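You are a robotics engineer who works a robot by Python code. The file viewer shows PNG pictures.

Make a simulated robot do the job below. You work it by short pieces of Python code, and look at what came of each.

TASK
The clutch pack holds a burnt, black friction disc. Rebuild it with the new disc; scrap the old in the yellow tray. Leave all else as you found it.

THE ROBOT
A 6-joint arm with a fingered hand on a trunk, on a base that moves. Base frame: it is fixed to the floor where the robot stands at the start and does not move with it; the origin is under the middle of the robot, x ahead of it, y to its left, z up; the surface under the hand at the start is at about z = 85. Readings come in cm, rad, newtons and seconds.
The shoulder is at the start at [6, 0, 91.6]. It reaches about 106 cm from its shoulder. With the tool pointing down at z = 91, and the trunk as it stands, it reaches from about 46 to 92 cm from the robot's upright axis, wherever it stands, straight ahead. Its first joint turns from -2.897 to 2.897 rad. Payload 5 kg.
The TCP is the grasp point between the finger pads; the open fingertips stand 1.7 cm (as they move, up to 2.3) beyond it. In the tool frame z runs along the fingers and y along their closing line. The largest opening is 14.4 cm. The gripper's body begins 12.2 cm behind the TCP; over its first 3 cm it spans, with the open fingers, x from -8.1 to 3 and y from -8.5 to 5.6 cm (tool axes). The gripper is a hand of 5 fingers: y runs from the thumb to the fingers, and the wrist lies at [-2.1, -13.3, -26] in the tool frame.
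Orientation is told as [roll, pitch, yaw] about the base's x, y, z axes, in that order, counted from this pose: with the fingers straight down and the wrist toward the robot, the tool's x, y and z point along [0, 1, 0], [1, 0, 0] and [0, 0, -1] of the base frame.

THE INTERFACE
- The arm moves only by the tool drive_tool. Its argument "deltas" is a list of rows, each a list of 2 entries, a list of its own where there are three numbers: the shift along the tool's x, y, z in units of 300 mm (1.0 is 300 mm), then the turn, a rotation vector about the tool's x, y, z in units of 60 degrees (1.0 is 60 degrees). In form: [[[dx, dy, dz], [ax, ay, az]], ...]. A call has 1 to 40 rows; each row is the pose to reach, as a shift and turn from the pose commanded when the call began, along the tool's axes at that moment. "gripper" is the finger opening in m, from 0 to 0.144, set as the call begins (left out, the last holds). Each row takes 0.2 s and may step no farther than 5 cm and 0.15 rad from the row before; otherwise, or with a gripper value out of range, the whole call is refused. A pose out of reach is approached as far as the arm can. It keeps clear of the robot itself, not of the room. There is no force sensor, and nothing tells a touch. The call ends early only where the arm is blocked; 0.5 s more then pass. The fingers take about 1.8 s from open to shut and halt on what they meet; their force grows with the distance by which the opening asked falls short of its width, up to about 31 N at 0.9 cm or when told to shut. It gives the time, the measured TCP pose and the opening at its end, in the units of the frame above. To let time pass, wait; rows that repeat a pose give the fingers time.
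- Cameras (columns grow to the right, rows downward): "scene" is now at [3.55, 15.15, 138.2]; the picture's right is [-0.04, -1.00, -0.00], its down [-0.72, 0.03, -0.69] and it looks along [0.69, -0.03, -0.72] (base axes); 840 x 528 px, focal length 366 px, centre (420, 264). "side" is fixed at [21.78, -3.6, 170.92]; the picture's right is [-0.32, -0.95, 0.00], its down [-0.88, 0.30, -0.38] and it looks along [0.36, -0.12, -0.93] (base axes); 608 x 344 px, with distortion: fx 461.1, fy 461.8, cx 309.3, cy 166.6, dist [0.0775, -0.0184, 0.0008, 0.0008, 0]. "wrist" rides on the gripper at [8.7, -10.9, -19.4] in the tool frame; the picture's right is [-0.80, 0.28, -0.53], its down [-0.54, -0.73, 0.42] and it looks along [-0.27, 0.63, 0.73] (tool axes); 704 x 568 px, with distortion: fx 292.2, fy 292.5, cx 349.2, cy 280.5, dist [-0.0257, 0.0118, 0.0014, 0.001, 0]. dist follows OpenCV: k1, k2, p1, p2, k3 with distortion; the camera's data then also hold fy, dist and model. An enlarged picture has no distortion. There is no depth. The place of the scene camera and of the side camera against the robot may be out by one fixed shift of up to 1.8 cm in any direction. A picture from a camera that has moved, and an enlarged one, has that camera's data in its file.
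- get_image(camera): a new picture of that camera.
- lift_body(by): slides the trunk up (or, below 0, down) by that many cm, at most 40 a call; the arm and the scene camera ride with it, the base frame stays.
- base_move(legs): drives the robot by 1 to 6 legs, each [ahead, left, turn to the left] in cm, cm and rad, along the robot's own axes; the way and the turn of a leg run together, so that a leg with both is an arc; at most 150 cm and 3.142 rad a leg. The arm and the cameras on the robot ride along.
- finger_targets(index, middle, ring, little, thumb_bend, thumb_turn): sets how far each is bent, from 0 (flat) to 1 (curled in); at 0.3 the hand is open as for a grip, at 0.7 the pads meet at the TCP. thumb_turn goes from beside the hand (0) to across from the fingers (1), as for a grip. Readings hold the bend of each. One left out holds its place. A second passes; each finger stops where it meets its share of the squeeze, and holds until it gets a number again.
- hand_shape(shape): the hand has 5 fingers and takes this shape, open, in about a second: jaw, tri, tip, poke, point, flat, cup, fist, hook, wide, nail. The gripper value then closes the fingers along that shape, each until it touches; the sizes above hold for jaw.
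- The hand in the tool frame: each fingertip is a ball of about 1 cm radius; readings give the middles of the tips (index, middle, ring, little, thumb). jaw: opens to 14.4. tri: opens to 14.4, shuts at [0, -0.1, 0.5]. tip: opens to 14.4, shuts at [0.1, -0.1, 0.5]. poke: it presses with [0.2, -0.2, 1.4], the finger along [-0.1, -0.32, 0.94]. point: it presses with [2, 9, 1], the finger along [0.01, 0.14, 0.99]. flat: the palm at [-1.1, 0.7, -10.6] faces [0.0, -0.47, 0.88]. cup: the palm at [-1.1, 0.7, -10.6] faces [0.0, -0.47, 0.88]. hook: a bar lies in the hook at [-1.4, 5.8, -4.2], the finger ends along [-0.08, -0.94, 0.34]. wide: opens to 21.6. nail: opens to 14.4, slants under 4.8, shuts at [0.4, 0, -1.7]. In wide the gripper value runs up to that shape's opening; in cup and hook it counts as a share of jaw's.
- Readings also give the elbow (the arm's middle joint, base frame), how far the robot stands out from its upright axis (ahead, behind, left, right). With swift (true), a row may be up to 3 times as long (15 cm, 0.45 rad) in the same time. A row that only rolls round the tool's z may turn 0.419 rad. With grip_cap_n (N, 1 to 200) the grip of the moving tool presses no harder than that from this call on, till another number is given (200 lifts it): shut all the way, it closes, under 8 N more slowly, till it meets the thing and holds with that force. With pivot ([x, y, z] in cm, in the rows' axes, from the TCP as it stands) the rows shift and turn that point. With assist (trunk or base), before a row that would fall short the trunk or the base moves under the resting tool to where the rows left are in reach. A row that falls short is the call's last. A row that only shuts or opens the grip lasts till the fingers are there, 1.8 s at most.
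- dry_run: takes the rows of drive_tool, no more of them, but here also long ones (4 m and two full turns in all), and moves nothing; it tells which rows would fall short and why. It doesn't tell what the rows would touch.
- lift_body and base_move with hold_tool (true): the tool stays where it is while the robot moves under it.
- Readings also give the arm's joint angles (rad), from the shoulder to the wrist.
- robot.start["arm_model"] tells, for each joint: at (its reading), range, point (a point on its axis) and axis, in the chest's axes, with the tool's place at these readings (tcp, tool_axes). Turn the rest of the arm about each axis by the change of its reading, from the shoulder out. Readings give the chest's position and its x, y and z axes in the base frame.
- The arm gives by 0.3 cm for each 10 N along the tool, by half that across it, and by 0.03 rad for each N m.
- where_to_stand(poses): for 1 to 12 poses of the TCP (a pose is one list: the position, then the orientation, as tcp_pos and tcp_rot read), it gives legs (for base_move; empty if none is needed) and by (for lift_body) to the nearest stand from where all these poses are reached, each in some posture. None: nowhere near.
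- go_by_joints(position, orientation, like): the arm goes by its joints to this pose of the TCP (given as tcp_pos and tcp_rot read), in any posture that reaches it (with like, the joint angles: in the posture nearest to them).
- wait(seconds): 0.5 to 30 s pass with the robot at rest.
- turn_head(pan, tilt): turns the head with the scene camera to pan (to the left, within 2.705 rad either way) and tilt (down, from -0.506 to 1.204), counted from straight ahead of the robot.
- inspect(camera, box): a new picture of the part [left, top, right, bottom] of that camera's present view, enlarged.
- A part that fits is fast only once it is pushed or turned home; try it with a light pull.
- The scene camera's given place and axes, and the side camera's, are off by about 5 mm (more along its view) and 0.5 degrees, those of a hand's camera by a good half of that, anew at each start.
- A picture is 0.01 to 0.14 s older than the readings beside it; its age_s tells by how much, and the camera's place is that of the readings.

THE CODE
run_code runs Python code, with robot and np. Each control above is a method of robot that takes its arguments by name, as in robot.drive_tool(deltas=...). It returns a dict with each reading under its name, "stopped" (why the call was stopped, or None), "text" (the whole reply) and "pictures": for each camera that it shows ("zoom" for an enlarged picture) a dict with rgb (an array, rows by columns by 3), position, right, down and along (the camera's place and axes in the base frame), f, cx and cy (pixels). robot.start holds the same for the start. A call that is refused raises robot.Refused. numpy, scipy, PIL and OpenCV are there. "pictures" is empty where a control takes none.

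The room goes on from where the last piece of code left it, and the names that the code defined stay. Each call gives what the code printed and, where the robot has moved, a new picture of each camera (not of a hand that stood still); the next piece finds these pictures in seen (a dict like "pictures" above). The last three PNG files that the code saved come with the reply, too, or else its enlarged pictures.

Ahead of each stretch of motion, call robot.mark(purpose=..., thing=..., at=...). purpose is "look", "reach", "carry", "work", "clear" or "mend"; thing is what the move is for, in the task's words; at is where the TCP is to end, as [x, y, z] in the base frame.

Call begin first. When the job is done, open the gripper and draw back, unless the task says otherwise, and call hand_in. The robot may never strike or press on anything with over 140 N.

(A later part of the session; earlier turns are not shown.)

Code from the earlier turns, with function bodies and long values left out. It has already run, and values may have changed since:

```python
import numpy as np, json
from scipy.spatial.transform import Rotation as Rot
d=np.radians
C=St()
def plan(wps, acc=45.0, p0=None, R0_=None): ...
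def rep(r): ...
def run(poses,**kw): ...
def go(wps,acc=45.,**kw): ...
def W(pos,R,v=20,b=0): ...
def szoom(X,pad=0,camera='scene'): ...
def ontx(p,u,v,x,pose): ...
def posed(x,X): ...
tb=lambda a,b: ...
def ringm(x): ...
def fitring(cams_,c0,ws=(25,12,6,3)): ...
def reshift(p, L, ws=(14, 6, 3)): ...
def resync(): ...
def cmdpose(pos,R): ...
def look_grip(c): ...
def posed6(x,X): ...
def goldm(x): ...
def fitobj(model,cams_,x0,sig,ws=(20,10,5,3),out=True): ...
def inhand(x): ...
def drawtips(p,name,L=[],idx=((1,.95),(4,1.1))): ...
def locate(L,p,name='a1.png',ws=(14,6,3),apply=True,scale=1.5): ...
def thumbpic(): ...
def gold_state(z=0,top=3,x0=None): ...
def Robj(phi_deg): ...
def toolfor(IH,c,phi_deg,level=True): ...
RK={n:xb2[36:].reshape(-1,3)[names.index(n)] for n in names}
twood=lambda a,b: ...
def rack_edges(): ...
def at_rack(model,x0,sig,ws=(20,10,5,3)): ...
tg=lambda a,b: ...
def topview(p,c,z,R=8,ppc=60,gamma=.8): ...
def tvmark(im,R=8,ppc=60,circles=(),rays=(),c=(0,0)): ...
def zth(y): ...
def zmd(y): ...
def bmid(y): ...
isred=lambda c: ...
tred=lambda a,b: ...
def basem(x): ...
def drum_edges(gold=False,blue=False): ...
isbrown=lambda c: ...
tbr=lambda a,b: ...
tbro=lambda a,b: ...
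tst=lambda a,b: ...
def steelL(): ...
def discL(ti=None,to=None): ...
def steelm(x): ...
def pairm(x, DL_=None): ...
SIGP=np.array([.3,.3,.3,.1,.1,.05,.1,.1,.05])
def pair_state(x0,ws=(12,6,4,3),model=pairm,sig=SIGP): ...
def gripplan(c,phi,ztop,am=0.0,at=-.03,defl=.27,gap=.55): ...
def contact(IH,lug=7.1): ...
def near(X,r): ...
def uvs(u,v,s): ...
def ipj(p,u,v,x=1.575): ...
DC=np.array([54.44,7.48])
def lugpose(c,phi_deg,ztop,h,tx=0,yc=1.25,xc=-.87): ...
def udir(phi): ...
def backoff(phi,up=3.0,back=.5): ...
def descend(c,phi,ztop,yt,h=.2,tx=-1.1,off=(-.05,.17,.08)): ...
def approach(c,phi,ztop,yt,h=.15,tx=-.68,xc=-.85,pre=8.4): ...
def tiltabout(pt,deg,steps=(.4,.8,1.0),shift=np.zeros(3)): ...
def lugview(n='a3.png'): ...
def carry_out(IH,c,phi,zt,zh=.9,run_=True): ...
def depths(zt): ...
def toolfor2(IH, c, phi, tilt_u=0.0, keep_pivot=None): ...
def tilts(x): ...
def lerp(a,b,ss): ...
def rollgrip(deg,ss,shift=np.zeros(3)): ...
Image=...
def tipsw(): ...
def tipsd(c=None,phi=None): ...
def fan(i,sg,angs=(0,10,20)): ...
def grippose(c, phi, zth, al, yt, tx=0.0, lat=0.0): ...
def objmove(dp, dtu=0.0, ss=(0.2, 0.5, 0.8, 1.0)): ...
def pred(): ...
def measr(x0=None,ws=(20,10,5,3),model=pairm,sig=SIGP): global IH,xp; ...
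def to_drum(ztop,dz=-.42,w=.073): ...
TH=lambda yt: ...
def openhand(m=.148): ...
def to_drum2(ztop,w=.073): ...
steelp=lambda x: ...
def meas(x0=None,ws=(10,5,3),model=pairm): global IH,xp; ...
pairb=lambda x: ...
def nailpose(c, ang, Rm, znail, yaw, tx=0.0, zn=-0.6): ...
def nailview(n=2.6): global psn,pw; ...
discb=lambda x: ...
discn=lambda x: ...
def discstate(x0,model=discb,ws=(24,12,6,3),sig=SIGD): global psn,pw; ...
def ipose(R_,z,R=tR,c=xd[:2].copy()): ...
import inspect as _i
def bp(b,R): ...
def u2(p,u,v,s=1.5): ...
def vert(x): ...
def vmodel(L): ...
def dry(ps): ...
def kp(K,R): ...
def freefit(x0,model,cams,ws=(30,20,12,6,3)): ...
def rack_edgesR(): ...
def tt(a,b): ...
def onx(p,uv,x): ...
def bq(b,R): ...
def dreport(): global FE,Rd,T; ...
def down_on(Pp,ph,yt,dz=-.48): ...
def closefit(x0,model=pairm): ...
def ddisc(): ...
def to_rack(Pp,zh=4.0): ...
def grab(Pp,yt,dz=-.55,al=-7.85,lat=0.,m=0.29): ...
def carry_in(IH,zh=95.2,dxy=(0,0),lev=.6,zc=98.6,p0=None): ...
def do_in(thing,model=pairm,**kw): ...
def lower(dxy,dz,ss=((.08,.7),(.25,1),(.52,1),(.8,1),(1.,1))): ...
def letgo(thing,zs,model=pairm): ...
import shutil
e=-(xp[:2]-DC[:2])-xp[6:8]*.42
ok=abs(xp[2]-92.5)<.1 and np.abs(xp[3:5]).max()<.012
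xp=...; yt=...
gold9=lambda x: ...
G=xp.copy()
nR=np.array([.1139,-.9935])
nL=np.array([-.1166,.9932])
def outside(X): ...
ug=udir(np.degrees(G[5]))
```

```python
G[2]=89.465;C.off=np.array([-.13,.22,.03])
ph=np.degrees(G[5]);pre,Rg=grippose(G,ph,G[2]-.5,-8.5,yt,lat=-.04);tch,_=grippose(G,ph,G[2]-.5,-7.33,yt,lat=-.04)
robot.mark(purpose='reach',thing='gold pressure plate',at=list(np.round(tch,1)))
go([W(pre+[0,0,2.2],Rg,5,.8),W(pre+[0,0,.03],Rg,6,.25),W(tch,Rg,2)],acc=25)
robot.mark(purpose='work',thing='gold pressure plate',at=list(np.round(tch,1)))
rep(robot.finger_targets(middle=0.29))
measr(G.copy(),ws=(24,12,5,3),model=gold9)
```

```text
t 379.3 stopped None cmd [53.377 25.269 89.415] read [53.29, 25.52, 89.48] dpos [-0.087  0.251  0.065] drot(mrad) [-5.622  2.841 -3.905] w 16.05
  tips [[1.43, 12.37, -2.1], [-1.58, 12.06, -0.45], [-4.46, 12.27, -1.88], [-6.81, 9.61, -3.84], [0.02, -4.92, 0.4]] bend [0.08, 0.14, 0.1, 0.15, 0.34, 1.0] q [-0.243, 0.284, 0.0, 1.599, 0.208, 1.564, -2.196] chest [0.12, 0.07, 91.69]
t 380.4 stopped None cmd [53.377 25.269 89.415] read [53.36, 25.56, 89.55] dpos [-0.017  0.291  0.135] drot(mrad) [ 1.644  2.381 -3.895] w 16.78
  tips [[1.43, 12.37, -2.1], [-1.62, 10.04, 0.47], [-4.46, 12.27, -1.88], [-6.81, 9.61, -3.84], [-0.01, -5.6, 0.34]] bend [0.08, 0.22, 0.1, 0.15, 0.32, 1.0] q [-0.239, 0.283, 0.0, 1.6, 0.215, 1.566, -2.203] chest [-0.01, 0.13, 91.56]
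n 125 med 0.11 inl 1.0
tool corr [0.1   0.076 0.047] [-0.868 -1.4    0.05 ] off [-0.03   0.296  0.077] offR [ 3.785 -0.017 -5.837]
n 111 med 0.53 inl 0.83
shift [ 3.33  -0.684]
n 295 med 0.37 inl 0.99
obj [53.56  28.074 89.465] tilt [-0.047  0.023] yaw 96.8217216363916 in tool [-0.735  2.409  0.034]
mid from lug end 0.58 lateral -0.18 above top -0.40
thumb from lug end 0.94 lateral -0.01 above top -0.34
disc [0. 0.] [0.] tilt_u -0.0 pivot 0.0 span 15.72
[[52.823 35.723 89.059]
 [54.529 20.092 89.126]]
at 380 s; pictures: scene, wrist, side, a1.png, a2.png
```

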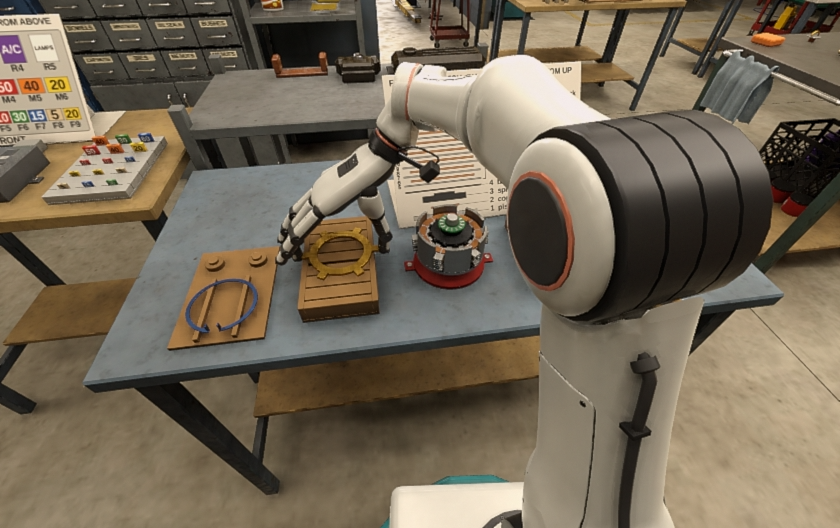

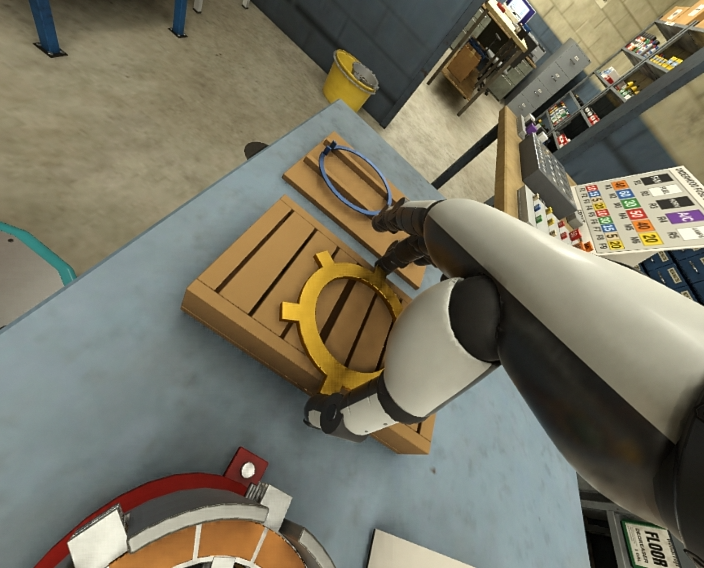

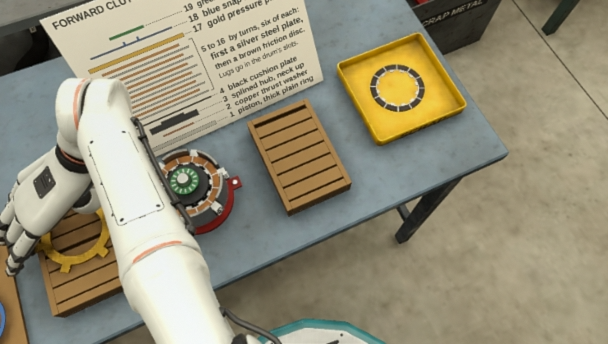

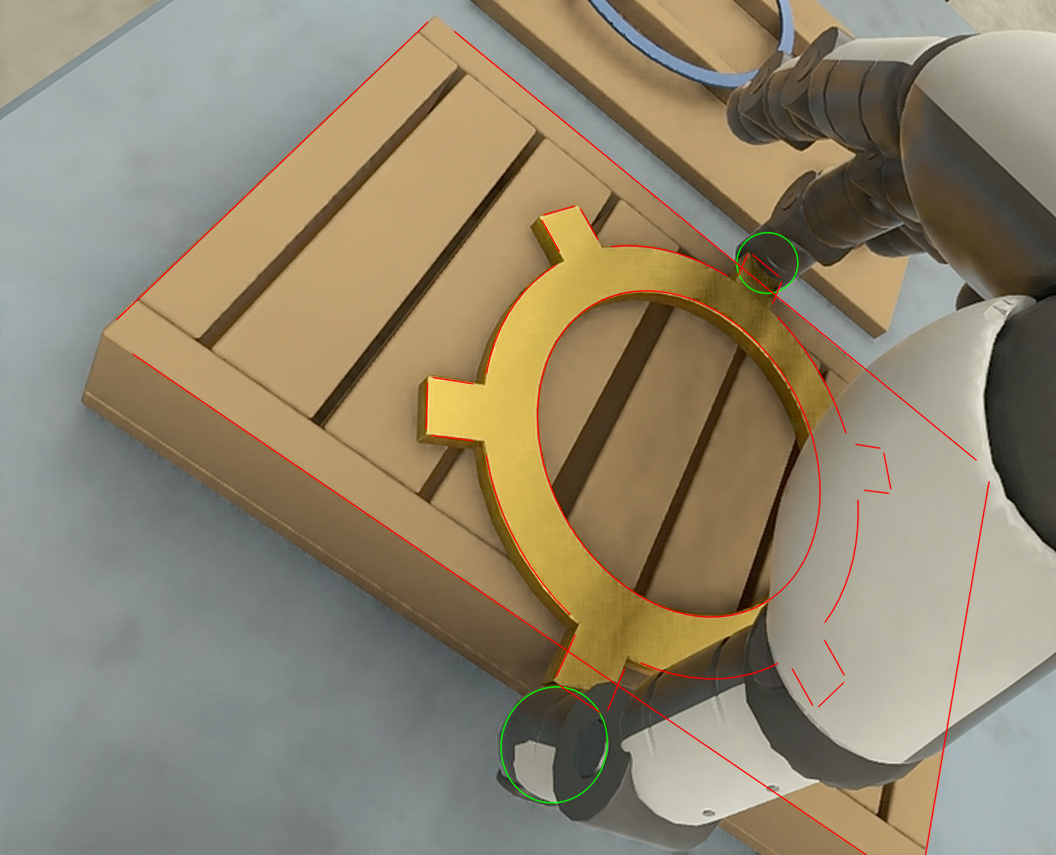

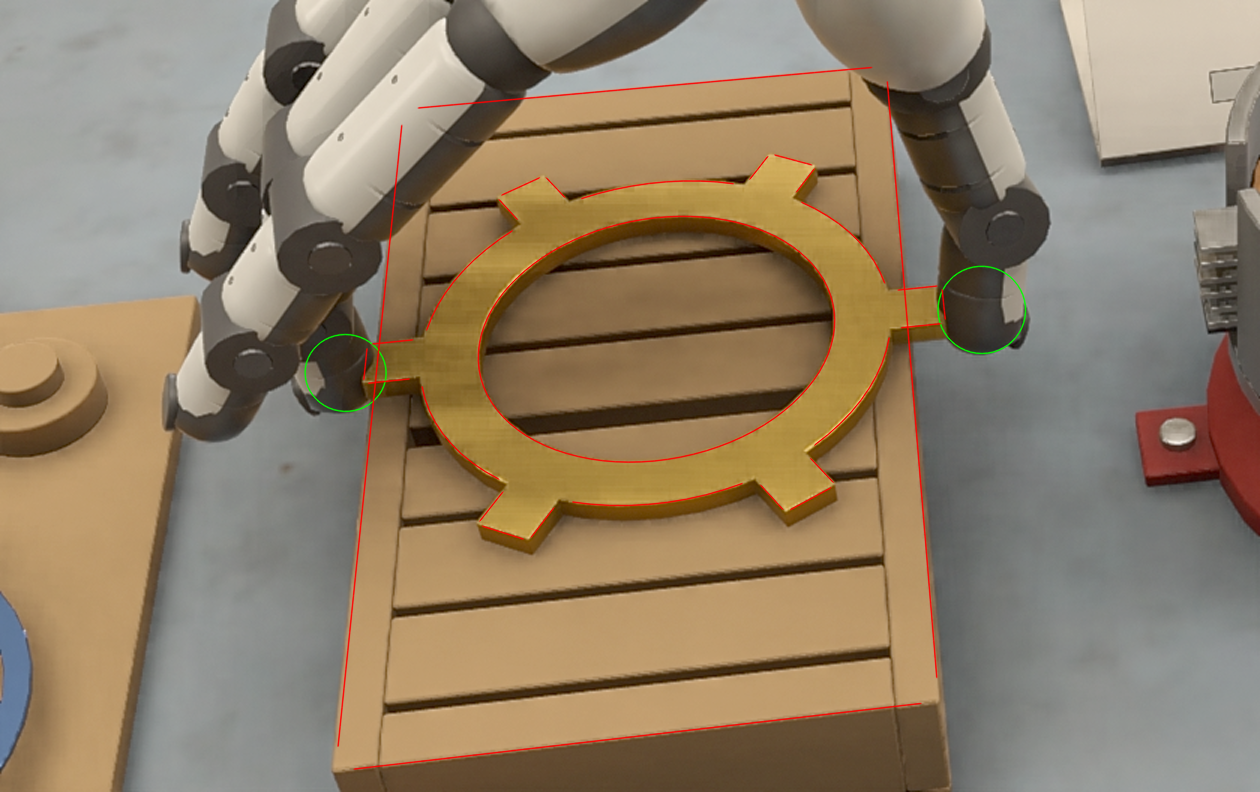

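```python
robot.mark(purpose='carry',thing='gold pressure plate',at=list(np.round(C.p+[0,0,1.3],1)))
run([(C.p+np.array([0,0,1.3])*s+ug*.12*min(1,s*5),C.R) for s in(.04,.16,.36,.62,.86,1.)])
measr(pred(),ws=(20,10,5,3),model=gold9)
```

```text
t 382.1 stopped None cmd [53.363 25.388 90.715] read [53.33, 25.44, 90.81] dpos [-0.033  0.052  0.095] drot(mrad) [-5.623  2.838 -2.905] w 16.93
  tips [[1.43, 12.37, -2.1], [-1.63, 9.91, 0.49], [-4.46, 12.27, -1.88], [-6.81, 9.61, -3.84], [0.0, -5.77, 0.29]] bend [0.08, 0.23, 0.1, 0.15, 0.32, 1.0] q [-0.243, 0.274, 0.0, 1.578, 0.19, 1.593, -2.189] chest [0.01, 0.13, 91.55]
n 124 med 0.12 inl 0.99
tool corr [ 0.005 -0.147 -0.06 ] [-0.99  -1.579 -0.956] off [-0.025  0.149  0.017] offR [-3.603  0.268 -5.863]
n 124 med 0.58 inl 0.82
shift [ 3.105 -0.692]
n 261 med 0.3 inl 0.97
obj [53.597 27.877 90.589] tilt [-1.189 -2.081] yaw 96.63280397129842 in tool [-0.744  2.235  0.132]
mid from lug end 0.63 lateral -0.14 above top -0.20
thumb from lug end 0.93 lateral -0.01 above top -0.33
disc [0. 0.] [0.] tilt_u -1.4 pivot -1.9 span 15.77
[[52.851 35.566 90.205]
 [54.546 19.894 90.456]]
at 382 s; pictures: scene, wrist, side, a1.png, a2.png
```

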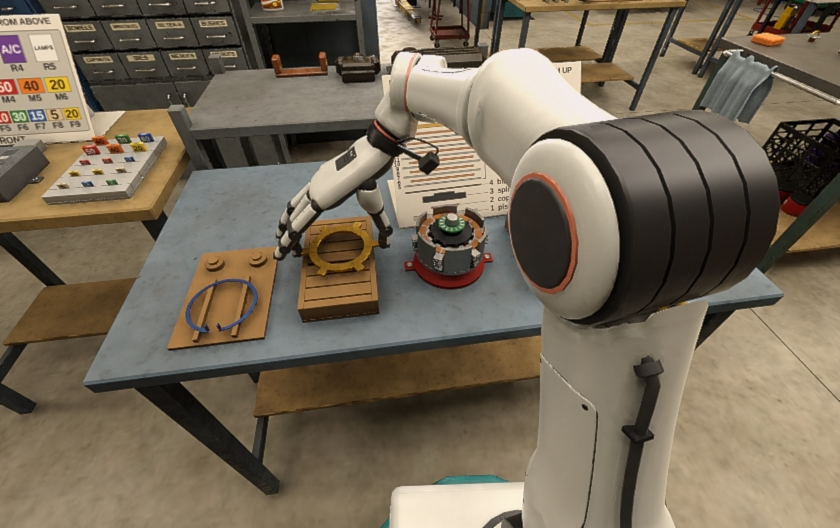

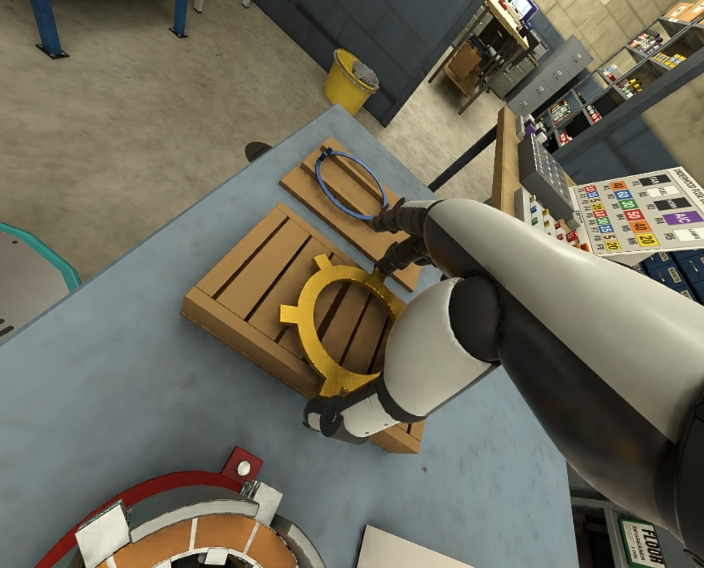

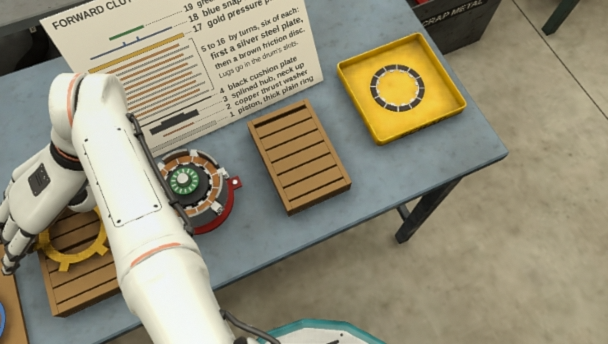

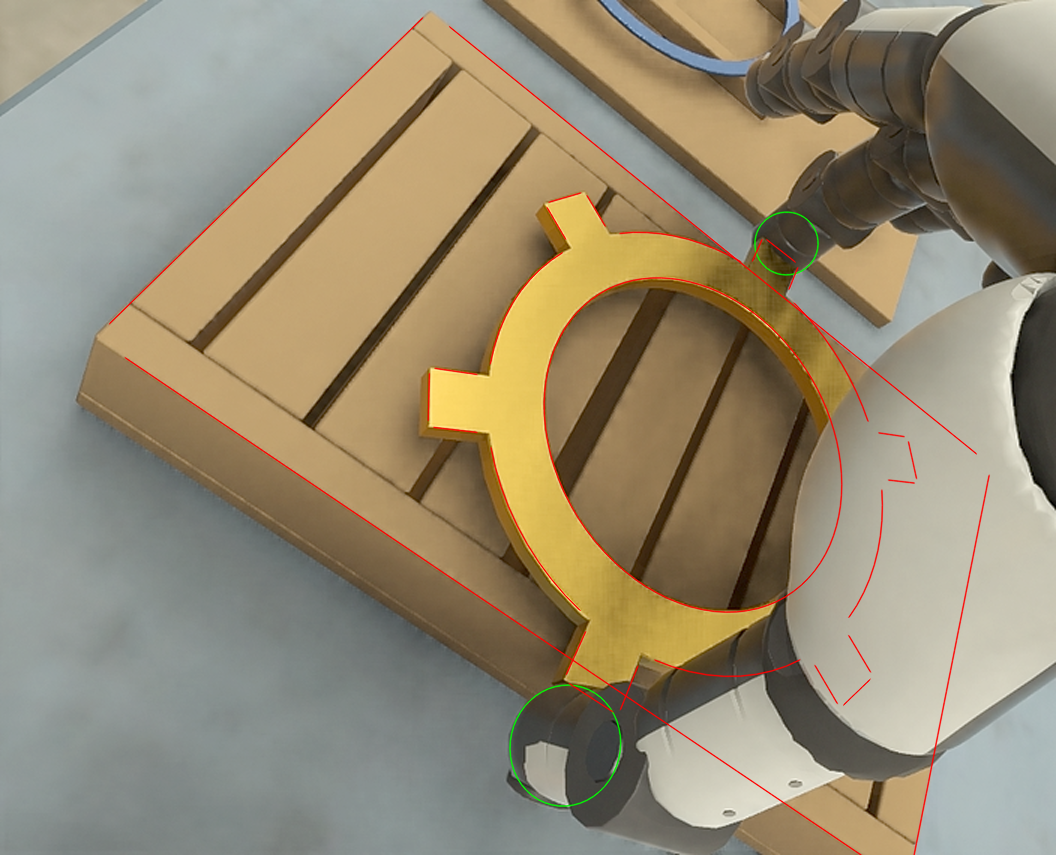

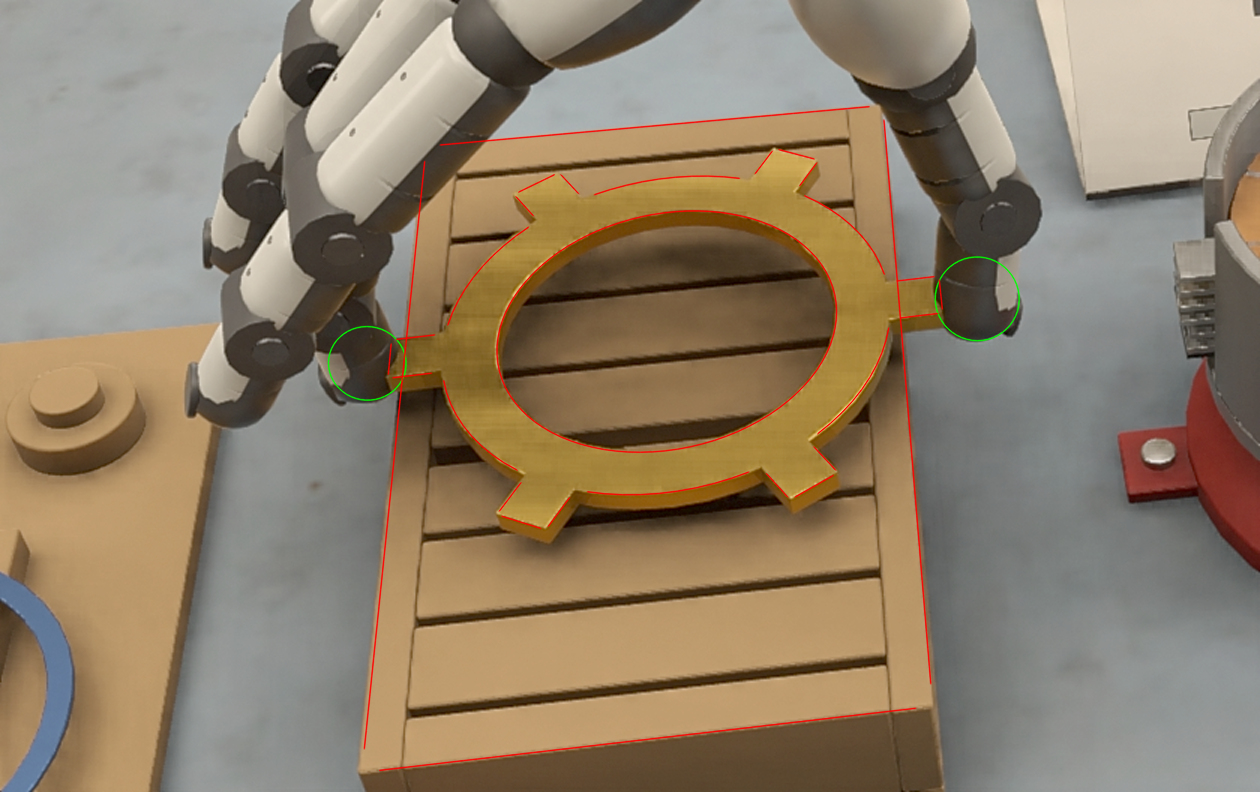

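```python
a=xp.copy();rep(robot.wait(seconds=.8))
measr(xp.copy(),ws=(10,5,3),model=gold9);print('change',xp[:3]-a[:3],np.degrees(xp[3:6]-a[3:6]))
```

```text
t 382.9 stopped None cmd [53.363 25.388 90.715] read [53.32, 25.45, 90.8] dpos [-0.043  0.062  0.085] drot(mrad) [-5.623  2.838 -2.905] w 16.93
  tips [[1.43, 12.37, -2.1], [-1.63, 9.91, 0.49], [-4.46, 12.27, -1.88], [-6.81, 9.61, -3.84], [0.0, -5.77, 0.29]] bend [0.08, 0.23, 0.1, 0.15, 0.32, 1.0] q [-0.243, 0.276, 0.0, 1.578, 0.192, 1.593, -2.189] chest [0.01, 0.13, 91.55]
n 124 med 0.12 inl 0.99
tool corr [-0.008  0.01  -0.019] [-0.956 -1.042 -1.096] off [-0.033  0.159 -0.003] offR [-3.571  0.805 -6.002]
n 124 med 0.55 inl 0.83
shift [ 3.252 -0.695]
n 249 med 0.32 inl 0.98
obj [53.593 27.892 90.575] tilt [-1.076 -2.24 ] yaw 96.64189212955503 in tool [-0.748  2.238  0.126]
mid from lug end 0.63 lateral -0.13 above top -0.22
thumb from lug end 0.94 lateral -0.01 above top -0.33
disc [0. 0.] [0.] tilt_u -1.3 pivot -2.1 span 15.77
[[52.845 35.577 90.186]
 [54.538 19.904 90.436]]
change [-0.004  0.015 -0.014] [ 0.113 -0.158  0.009]
at 383 s; pictures: scene, wrist, side, a1.png, a2.png
```

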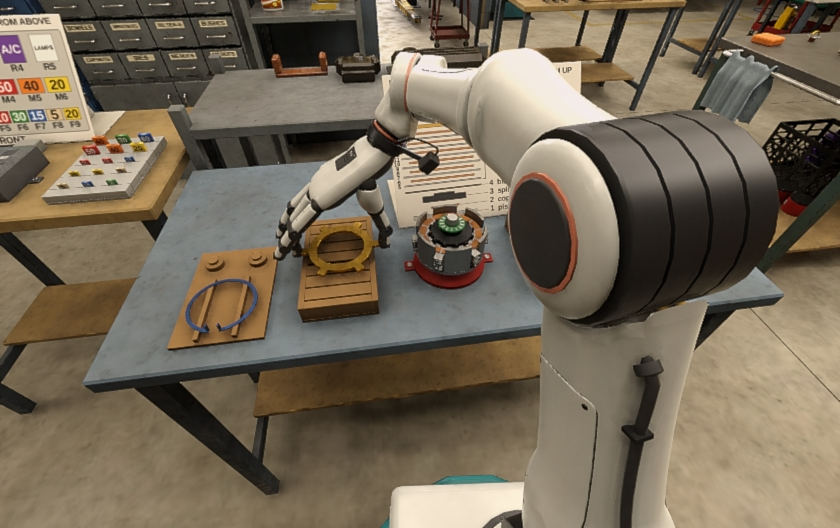

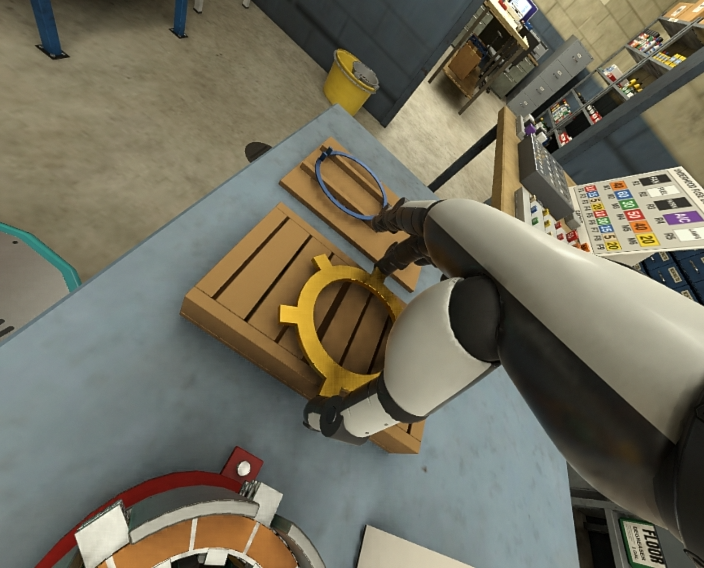

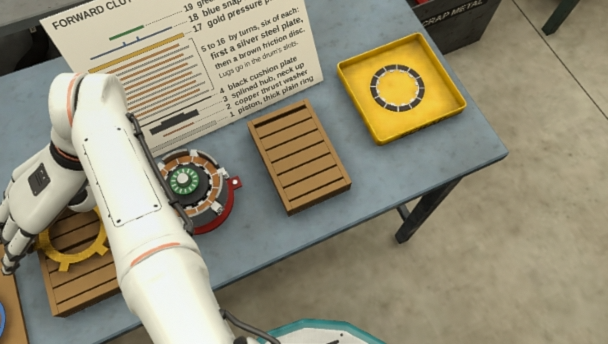

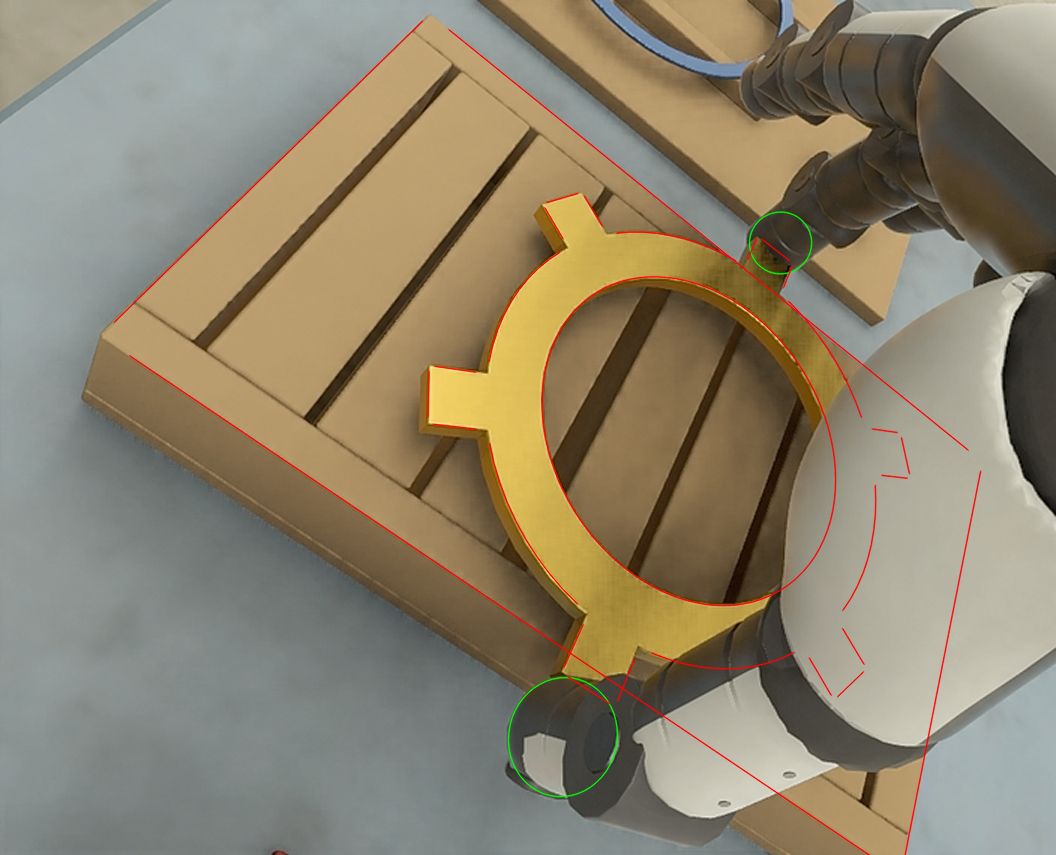

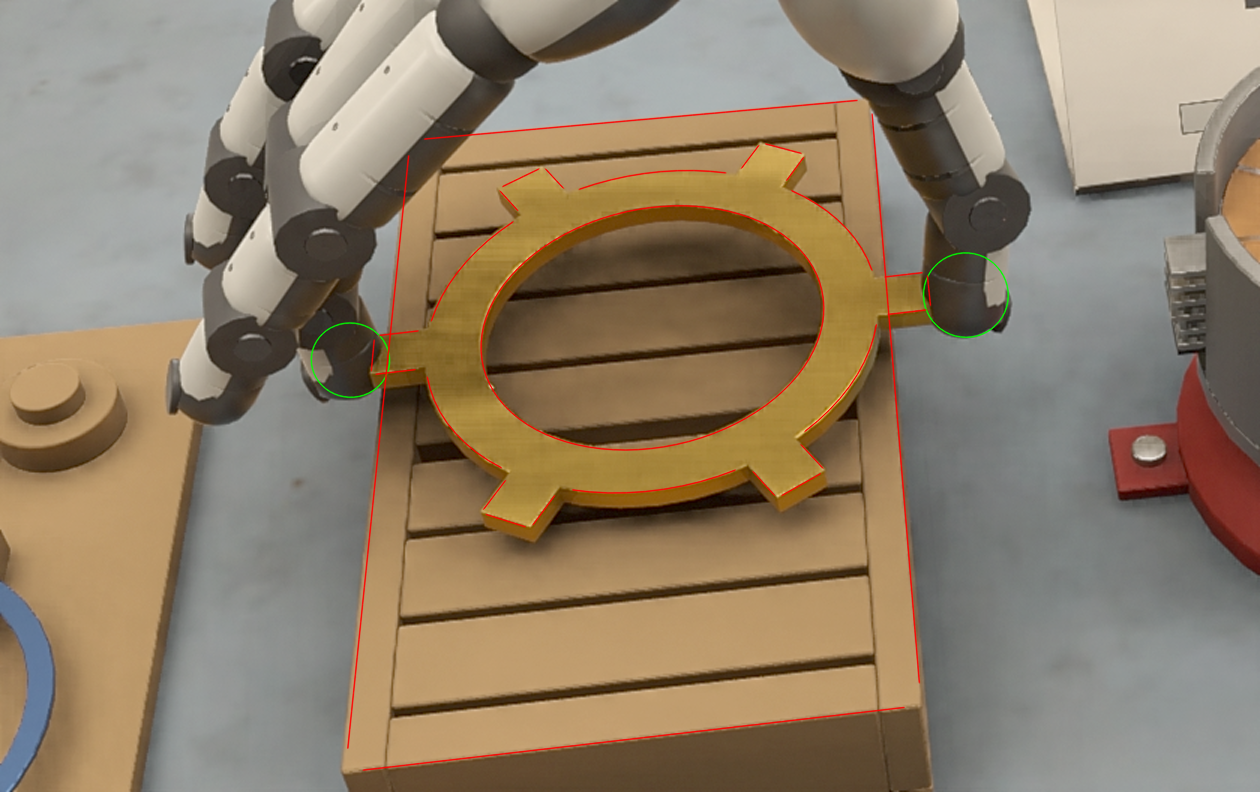

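```python
do_in('gold pressure plate',model=gold9,dxy=(0.0,-.04),zh=95.7,zc=98.7);ddisc()
```

```text
15 every row is in reach
fingerti
t 386.4 stopped None cmd [54.182  4.923 95.825] read [53.93, 5.02, 95.91] dpos [-0.252  0.097  0.085] drot(mrad) [-4.513 -0.658 -2.986] w 16.94
  tips [[1.43, 12.37, -2.1], [-1.63, 9.91, 0.49], [-4.46, 12.27, -1.88], [-6.81, 9.61, -3.84], [0.0, -5.77, 0.29]] bend [0.08, 0.23, 0.1, 0.15, 0.32, 1.0] q [0.147, 0.264, 0.0, 1.477, -0.082, 2.053, -2.63] chest [0.09, 0.06, 91.56]
n 207 med 0.35 inl 0.92
tool corr [-0.043 -0.08   0.059] [ 2.413  2.8   -0.042] off [-0.043  0.09   0.029] offR [ 0.893  1.158 -5.031]
n 45 med 0.2 inl 0.96
shift [ 3.118 -0.669]
n 359 med 0.33 inl 0.95
obj [54.418  7.398 95.666] tilt [ 0.025 -1.202] yaw 96.2874736721392 in tool [-0.768  2.273  0.216]
disc offset [0. 0.] dyaw 0.0
mid along 7.61 lateral(+front) -0.13 z 95.53
thumb along -8.16 lateral(+front) 0.08 z 95.44
mid from lug end 0.59 lateral -0.11 above top -0.12
thumb from lug end 0.98 lateral -0.00 above top -0.24
plate along -0.08 lateral(+front) 0.03 tilt_u -0.1 pivot -1.2 span 15.77
disc rel drum [-0.022 -0.082] steel rel drum [-0.022 -0.082] z 95.67 yaw steel -0.4 disc -0.4
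at 386 s; pictures: scene, wrist, side, a1.png, a2.png
```

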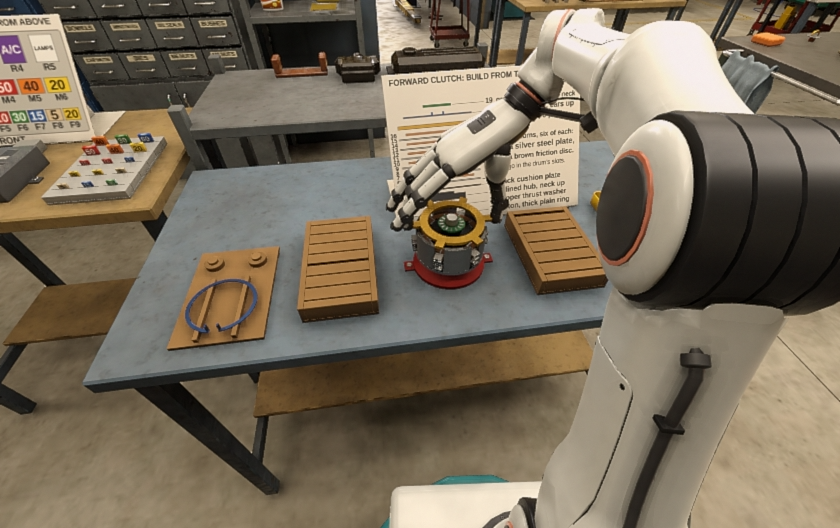

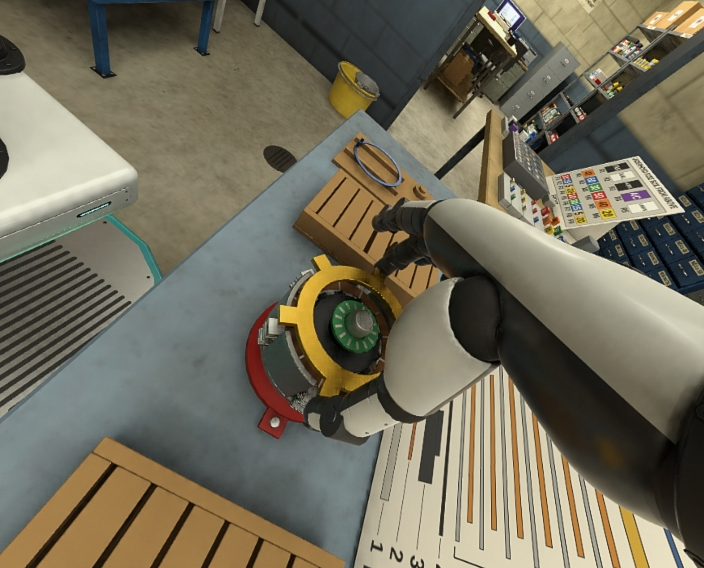

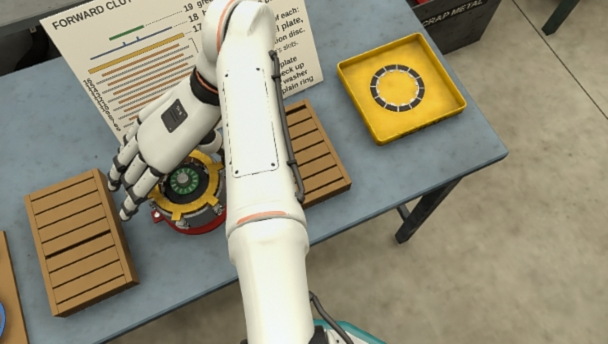

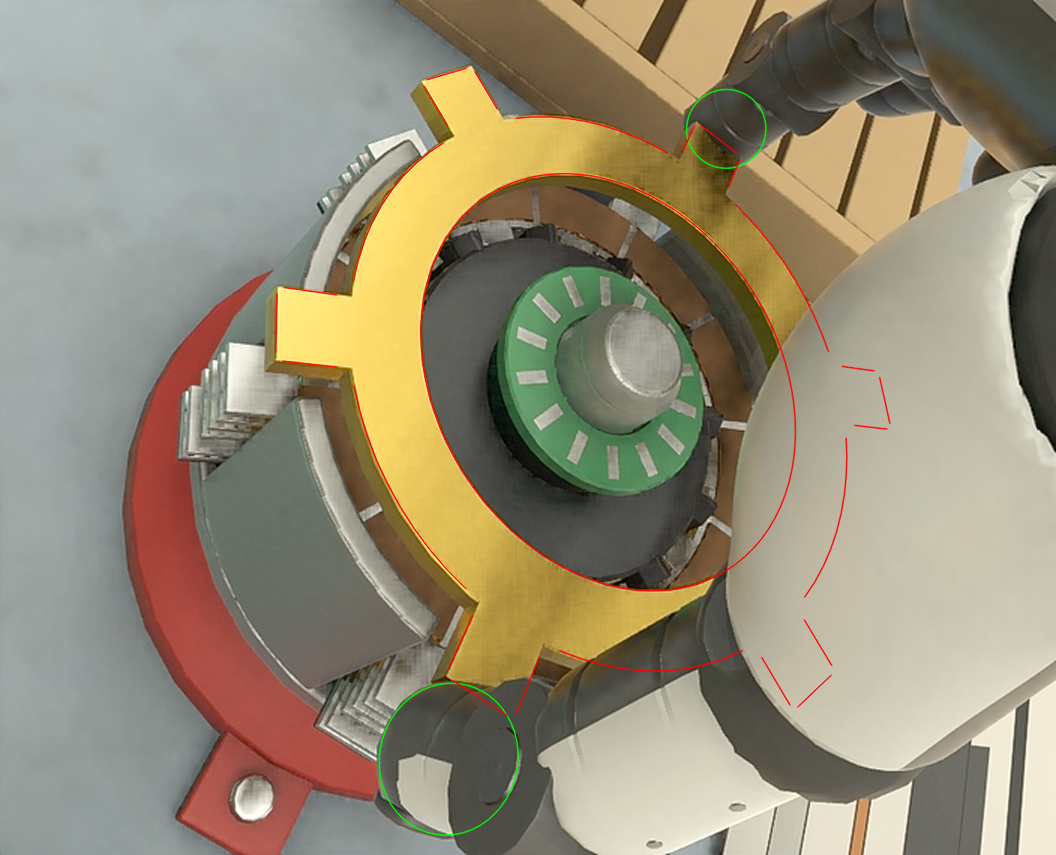

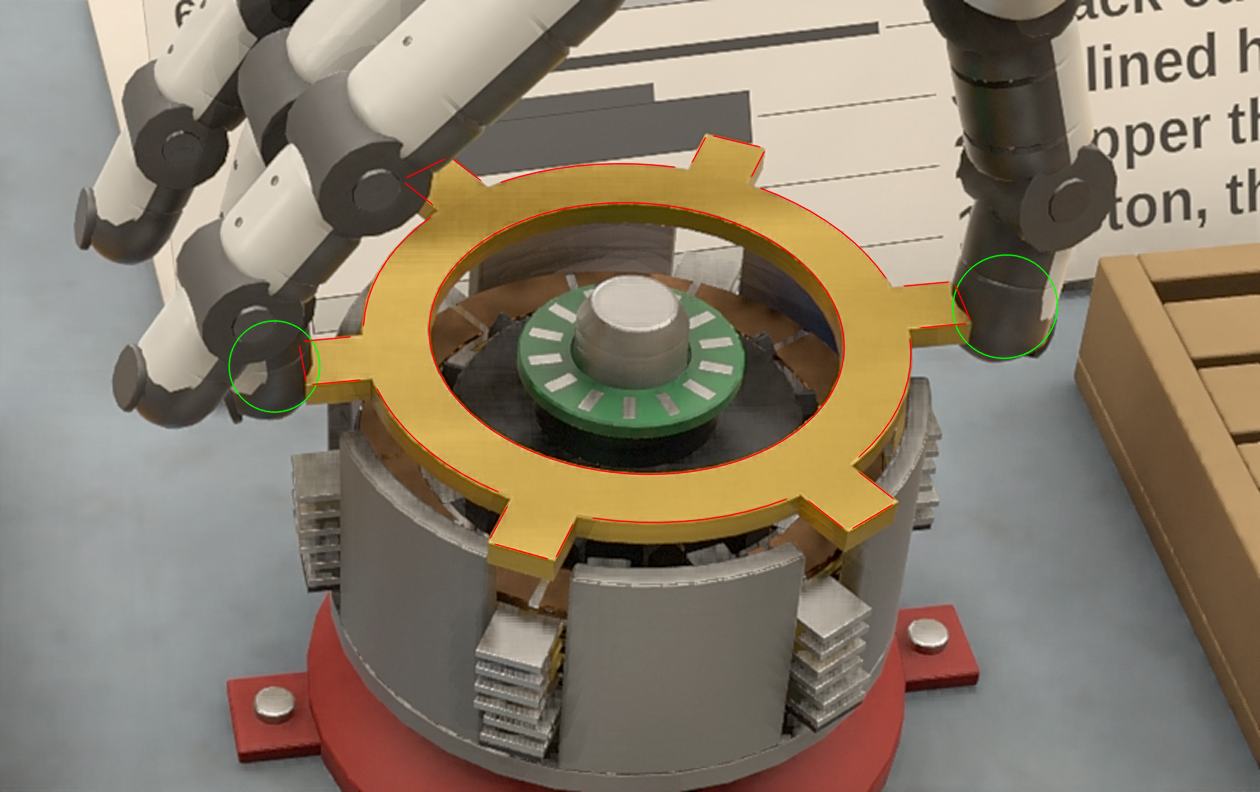

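```python
robot.mark(purpose='carry',thing='gold pressure plate',at=list(np.round(C.p-[0,0,2.3],1)))
lower([.03,.06],1.35)
meas(pred(),ws=(14,8,5,3),model=gold9);ddisc()
e=-(xp[:2]-DC[:2])
if abs(xp[2]-94.3)<.22 and np.abs(e).max()<.15:
    print('corr',e);lower(e*.8,xp[2]-93.42,ss=((.05,1),(.3,1),(.62,1),(.88,1),(1.,1)))
    meas(pred(),ws=(14,8,5,3),model=gold9);ddisc()
```

```text
t 387.8 stopped None cmd [54.212  4.983 94.475] read [54.1, 5.11, 94.51] dpos [-0.112  0.127  0.035] drot(mrad) [-6.47  -1.074 -2.986] w 16.94
  tips [[1.43, 12.37, -2.1], [-1.63, 9.91, 0.49], [-4.46, 12.27, -1.88], [-6.81, 9.61, -3.84], [0.0, -5.77, 0.29]] bend [0.08, 0.23, 0.1, 0.15, 0.32, 1.0] q [0.145, 0.269, 0.0, 1.503, -0.061, 2.014, -2.625] chest [0.09, 0.06, 91.56]
n 192 med 0.44 inl 0.92
tool corr [ 0.023  0.016 -0.045] [ 2.185  4.408 -0.073] off [-0.021  0.106 -0.016] offR [-1.295  2.351 -5.058]
n 82 med 0.36 inl 0.9
shift [ 3.695 -1.03 ]
n 328 med 0.31 inl 0.95
obj [54.467  7.442 94.316] tilt [-0.07  -1.237] yaw 96.25300253510315 in tool [-0.757  2.244  0.165]
disc offset [0. 0.] dyaw 0.0
mid along 7.68 lateral(+front) -0.19 z 94.12
thumb along -8.09 lateral(+front) 0.02 z 94.06
mid from lug end 0.62 lateral -0.11 above top -0.17
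thumb from lug end 0.95 lateral -0.01 above top -0.29
plate along -0.04 lateral(+front) -0.02 tilt_u -0.2 pivot -1.2 span 15.77
disc rel drum [ 0.027 -0.038] steel rel drum [ 0.027 -0.038] z 94.32 yaw steel -0.4 disc -0.4
corr [-0.027  0.038]
t 389.0 stopped None cmd [54.19   5.013 93.579] read [54.06, 5.39, 93.7] dpos [-0.13   0.377  0.121] drot(mrad) [-4.513 -0.658 -2.986] w 16.94
  tips [[1.43, 12.37, -2.1], [-1.63, 9.91, 0.49], [-4.46, 12.27, -1.88], [-6.81, 9.61, -3.84], [0.0, -5.77, 0.29]] bend [0.08, 0.23, 0.1, 0.15, 0.32, 1.0] q [0.143, 0.271, 0.0, 1.522, -0.047, 1.988, -2.623] chest [0.1, 0.06, 91.56]
n 176 med 0.34 inl 0.9
tool corr [-0.03   0.076  0.013] [1.002 5.031 0.006] off [-0.05   0.182 -0.003] offR [-0.523  3.385 -4.98 ]
n 64 med 0.47 inl 0.95
shift [ 3.984 -1.255]
n 210 med 0.24 inl 0.97
obj [54.423  7.559 93.419] tilt [-0.255 -0.076] yaw 96.31849489786929 in tool [-0.767  2.253  0.181]
disc offset [0. 0.] dyaw 0.0
mid along 7.79 lateral(+front) -0.15 z 93.24
thumb along -7.98 lateral(+front) 0.05 z 93.17
mid from lug end 0.61 lateral -0.12 above top -0.14
thumb from lug end 0.95 lateral -0.00 above top -0.29
plate along 0.08 lateral(+front) 0.01 tilt_u -0.3 pivot -0.0 span 15.77
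disc rel drum [-0.017  0.079] steel rel drum [-0.017  0.079] z 93.42 yaw steel -0.3 disc -0.3
at 389 s; pictures: scene, wrist, side, a1.png, a2.png
```

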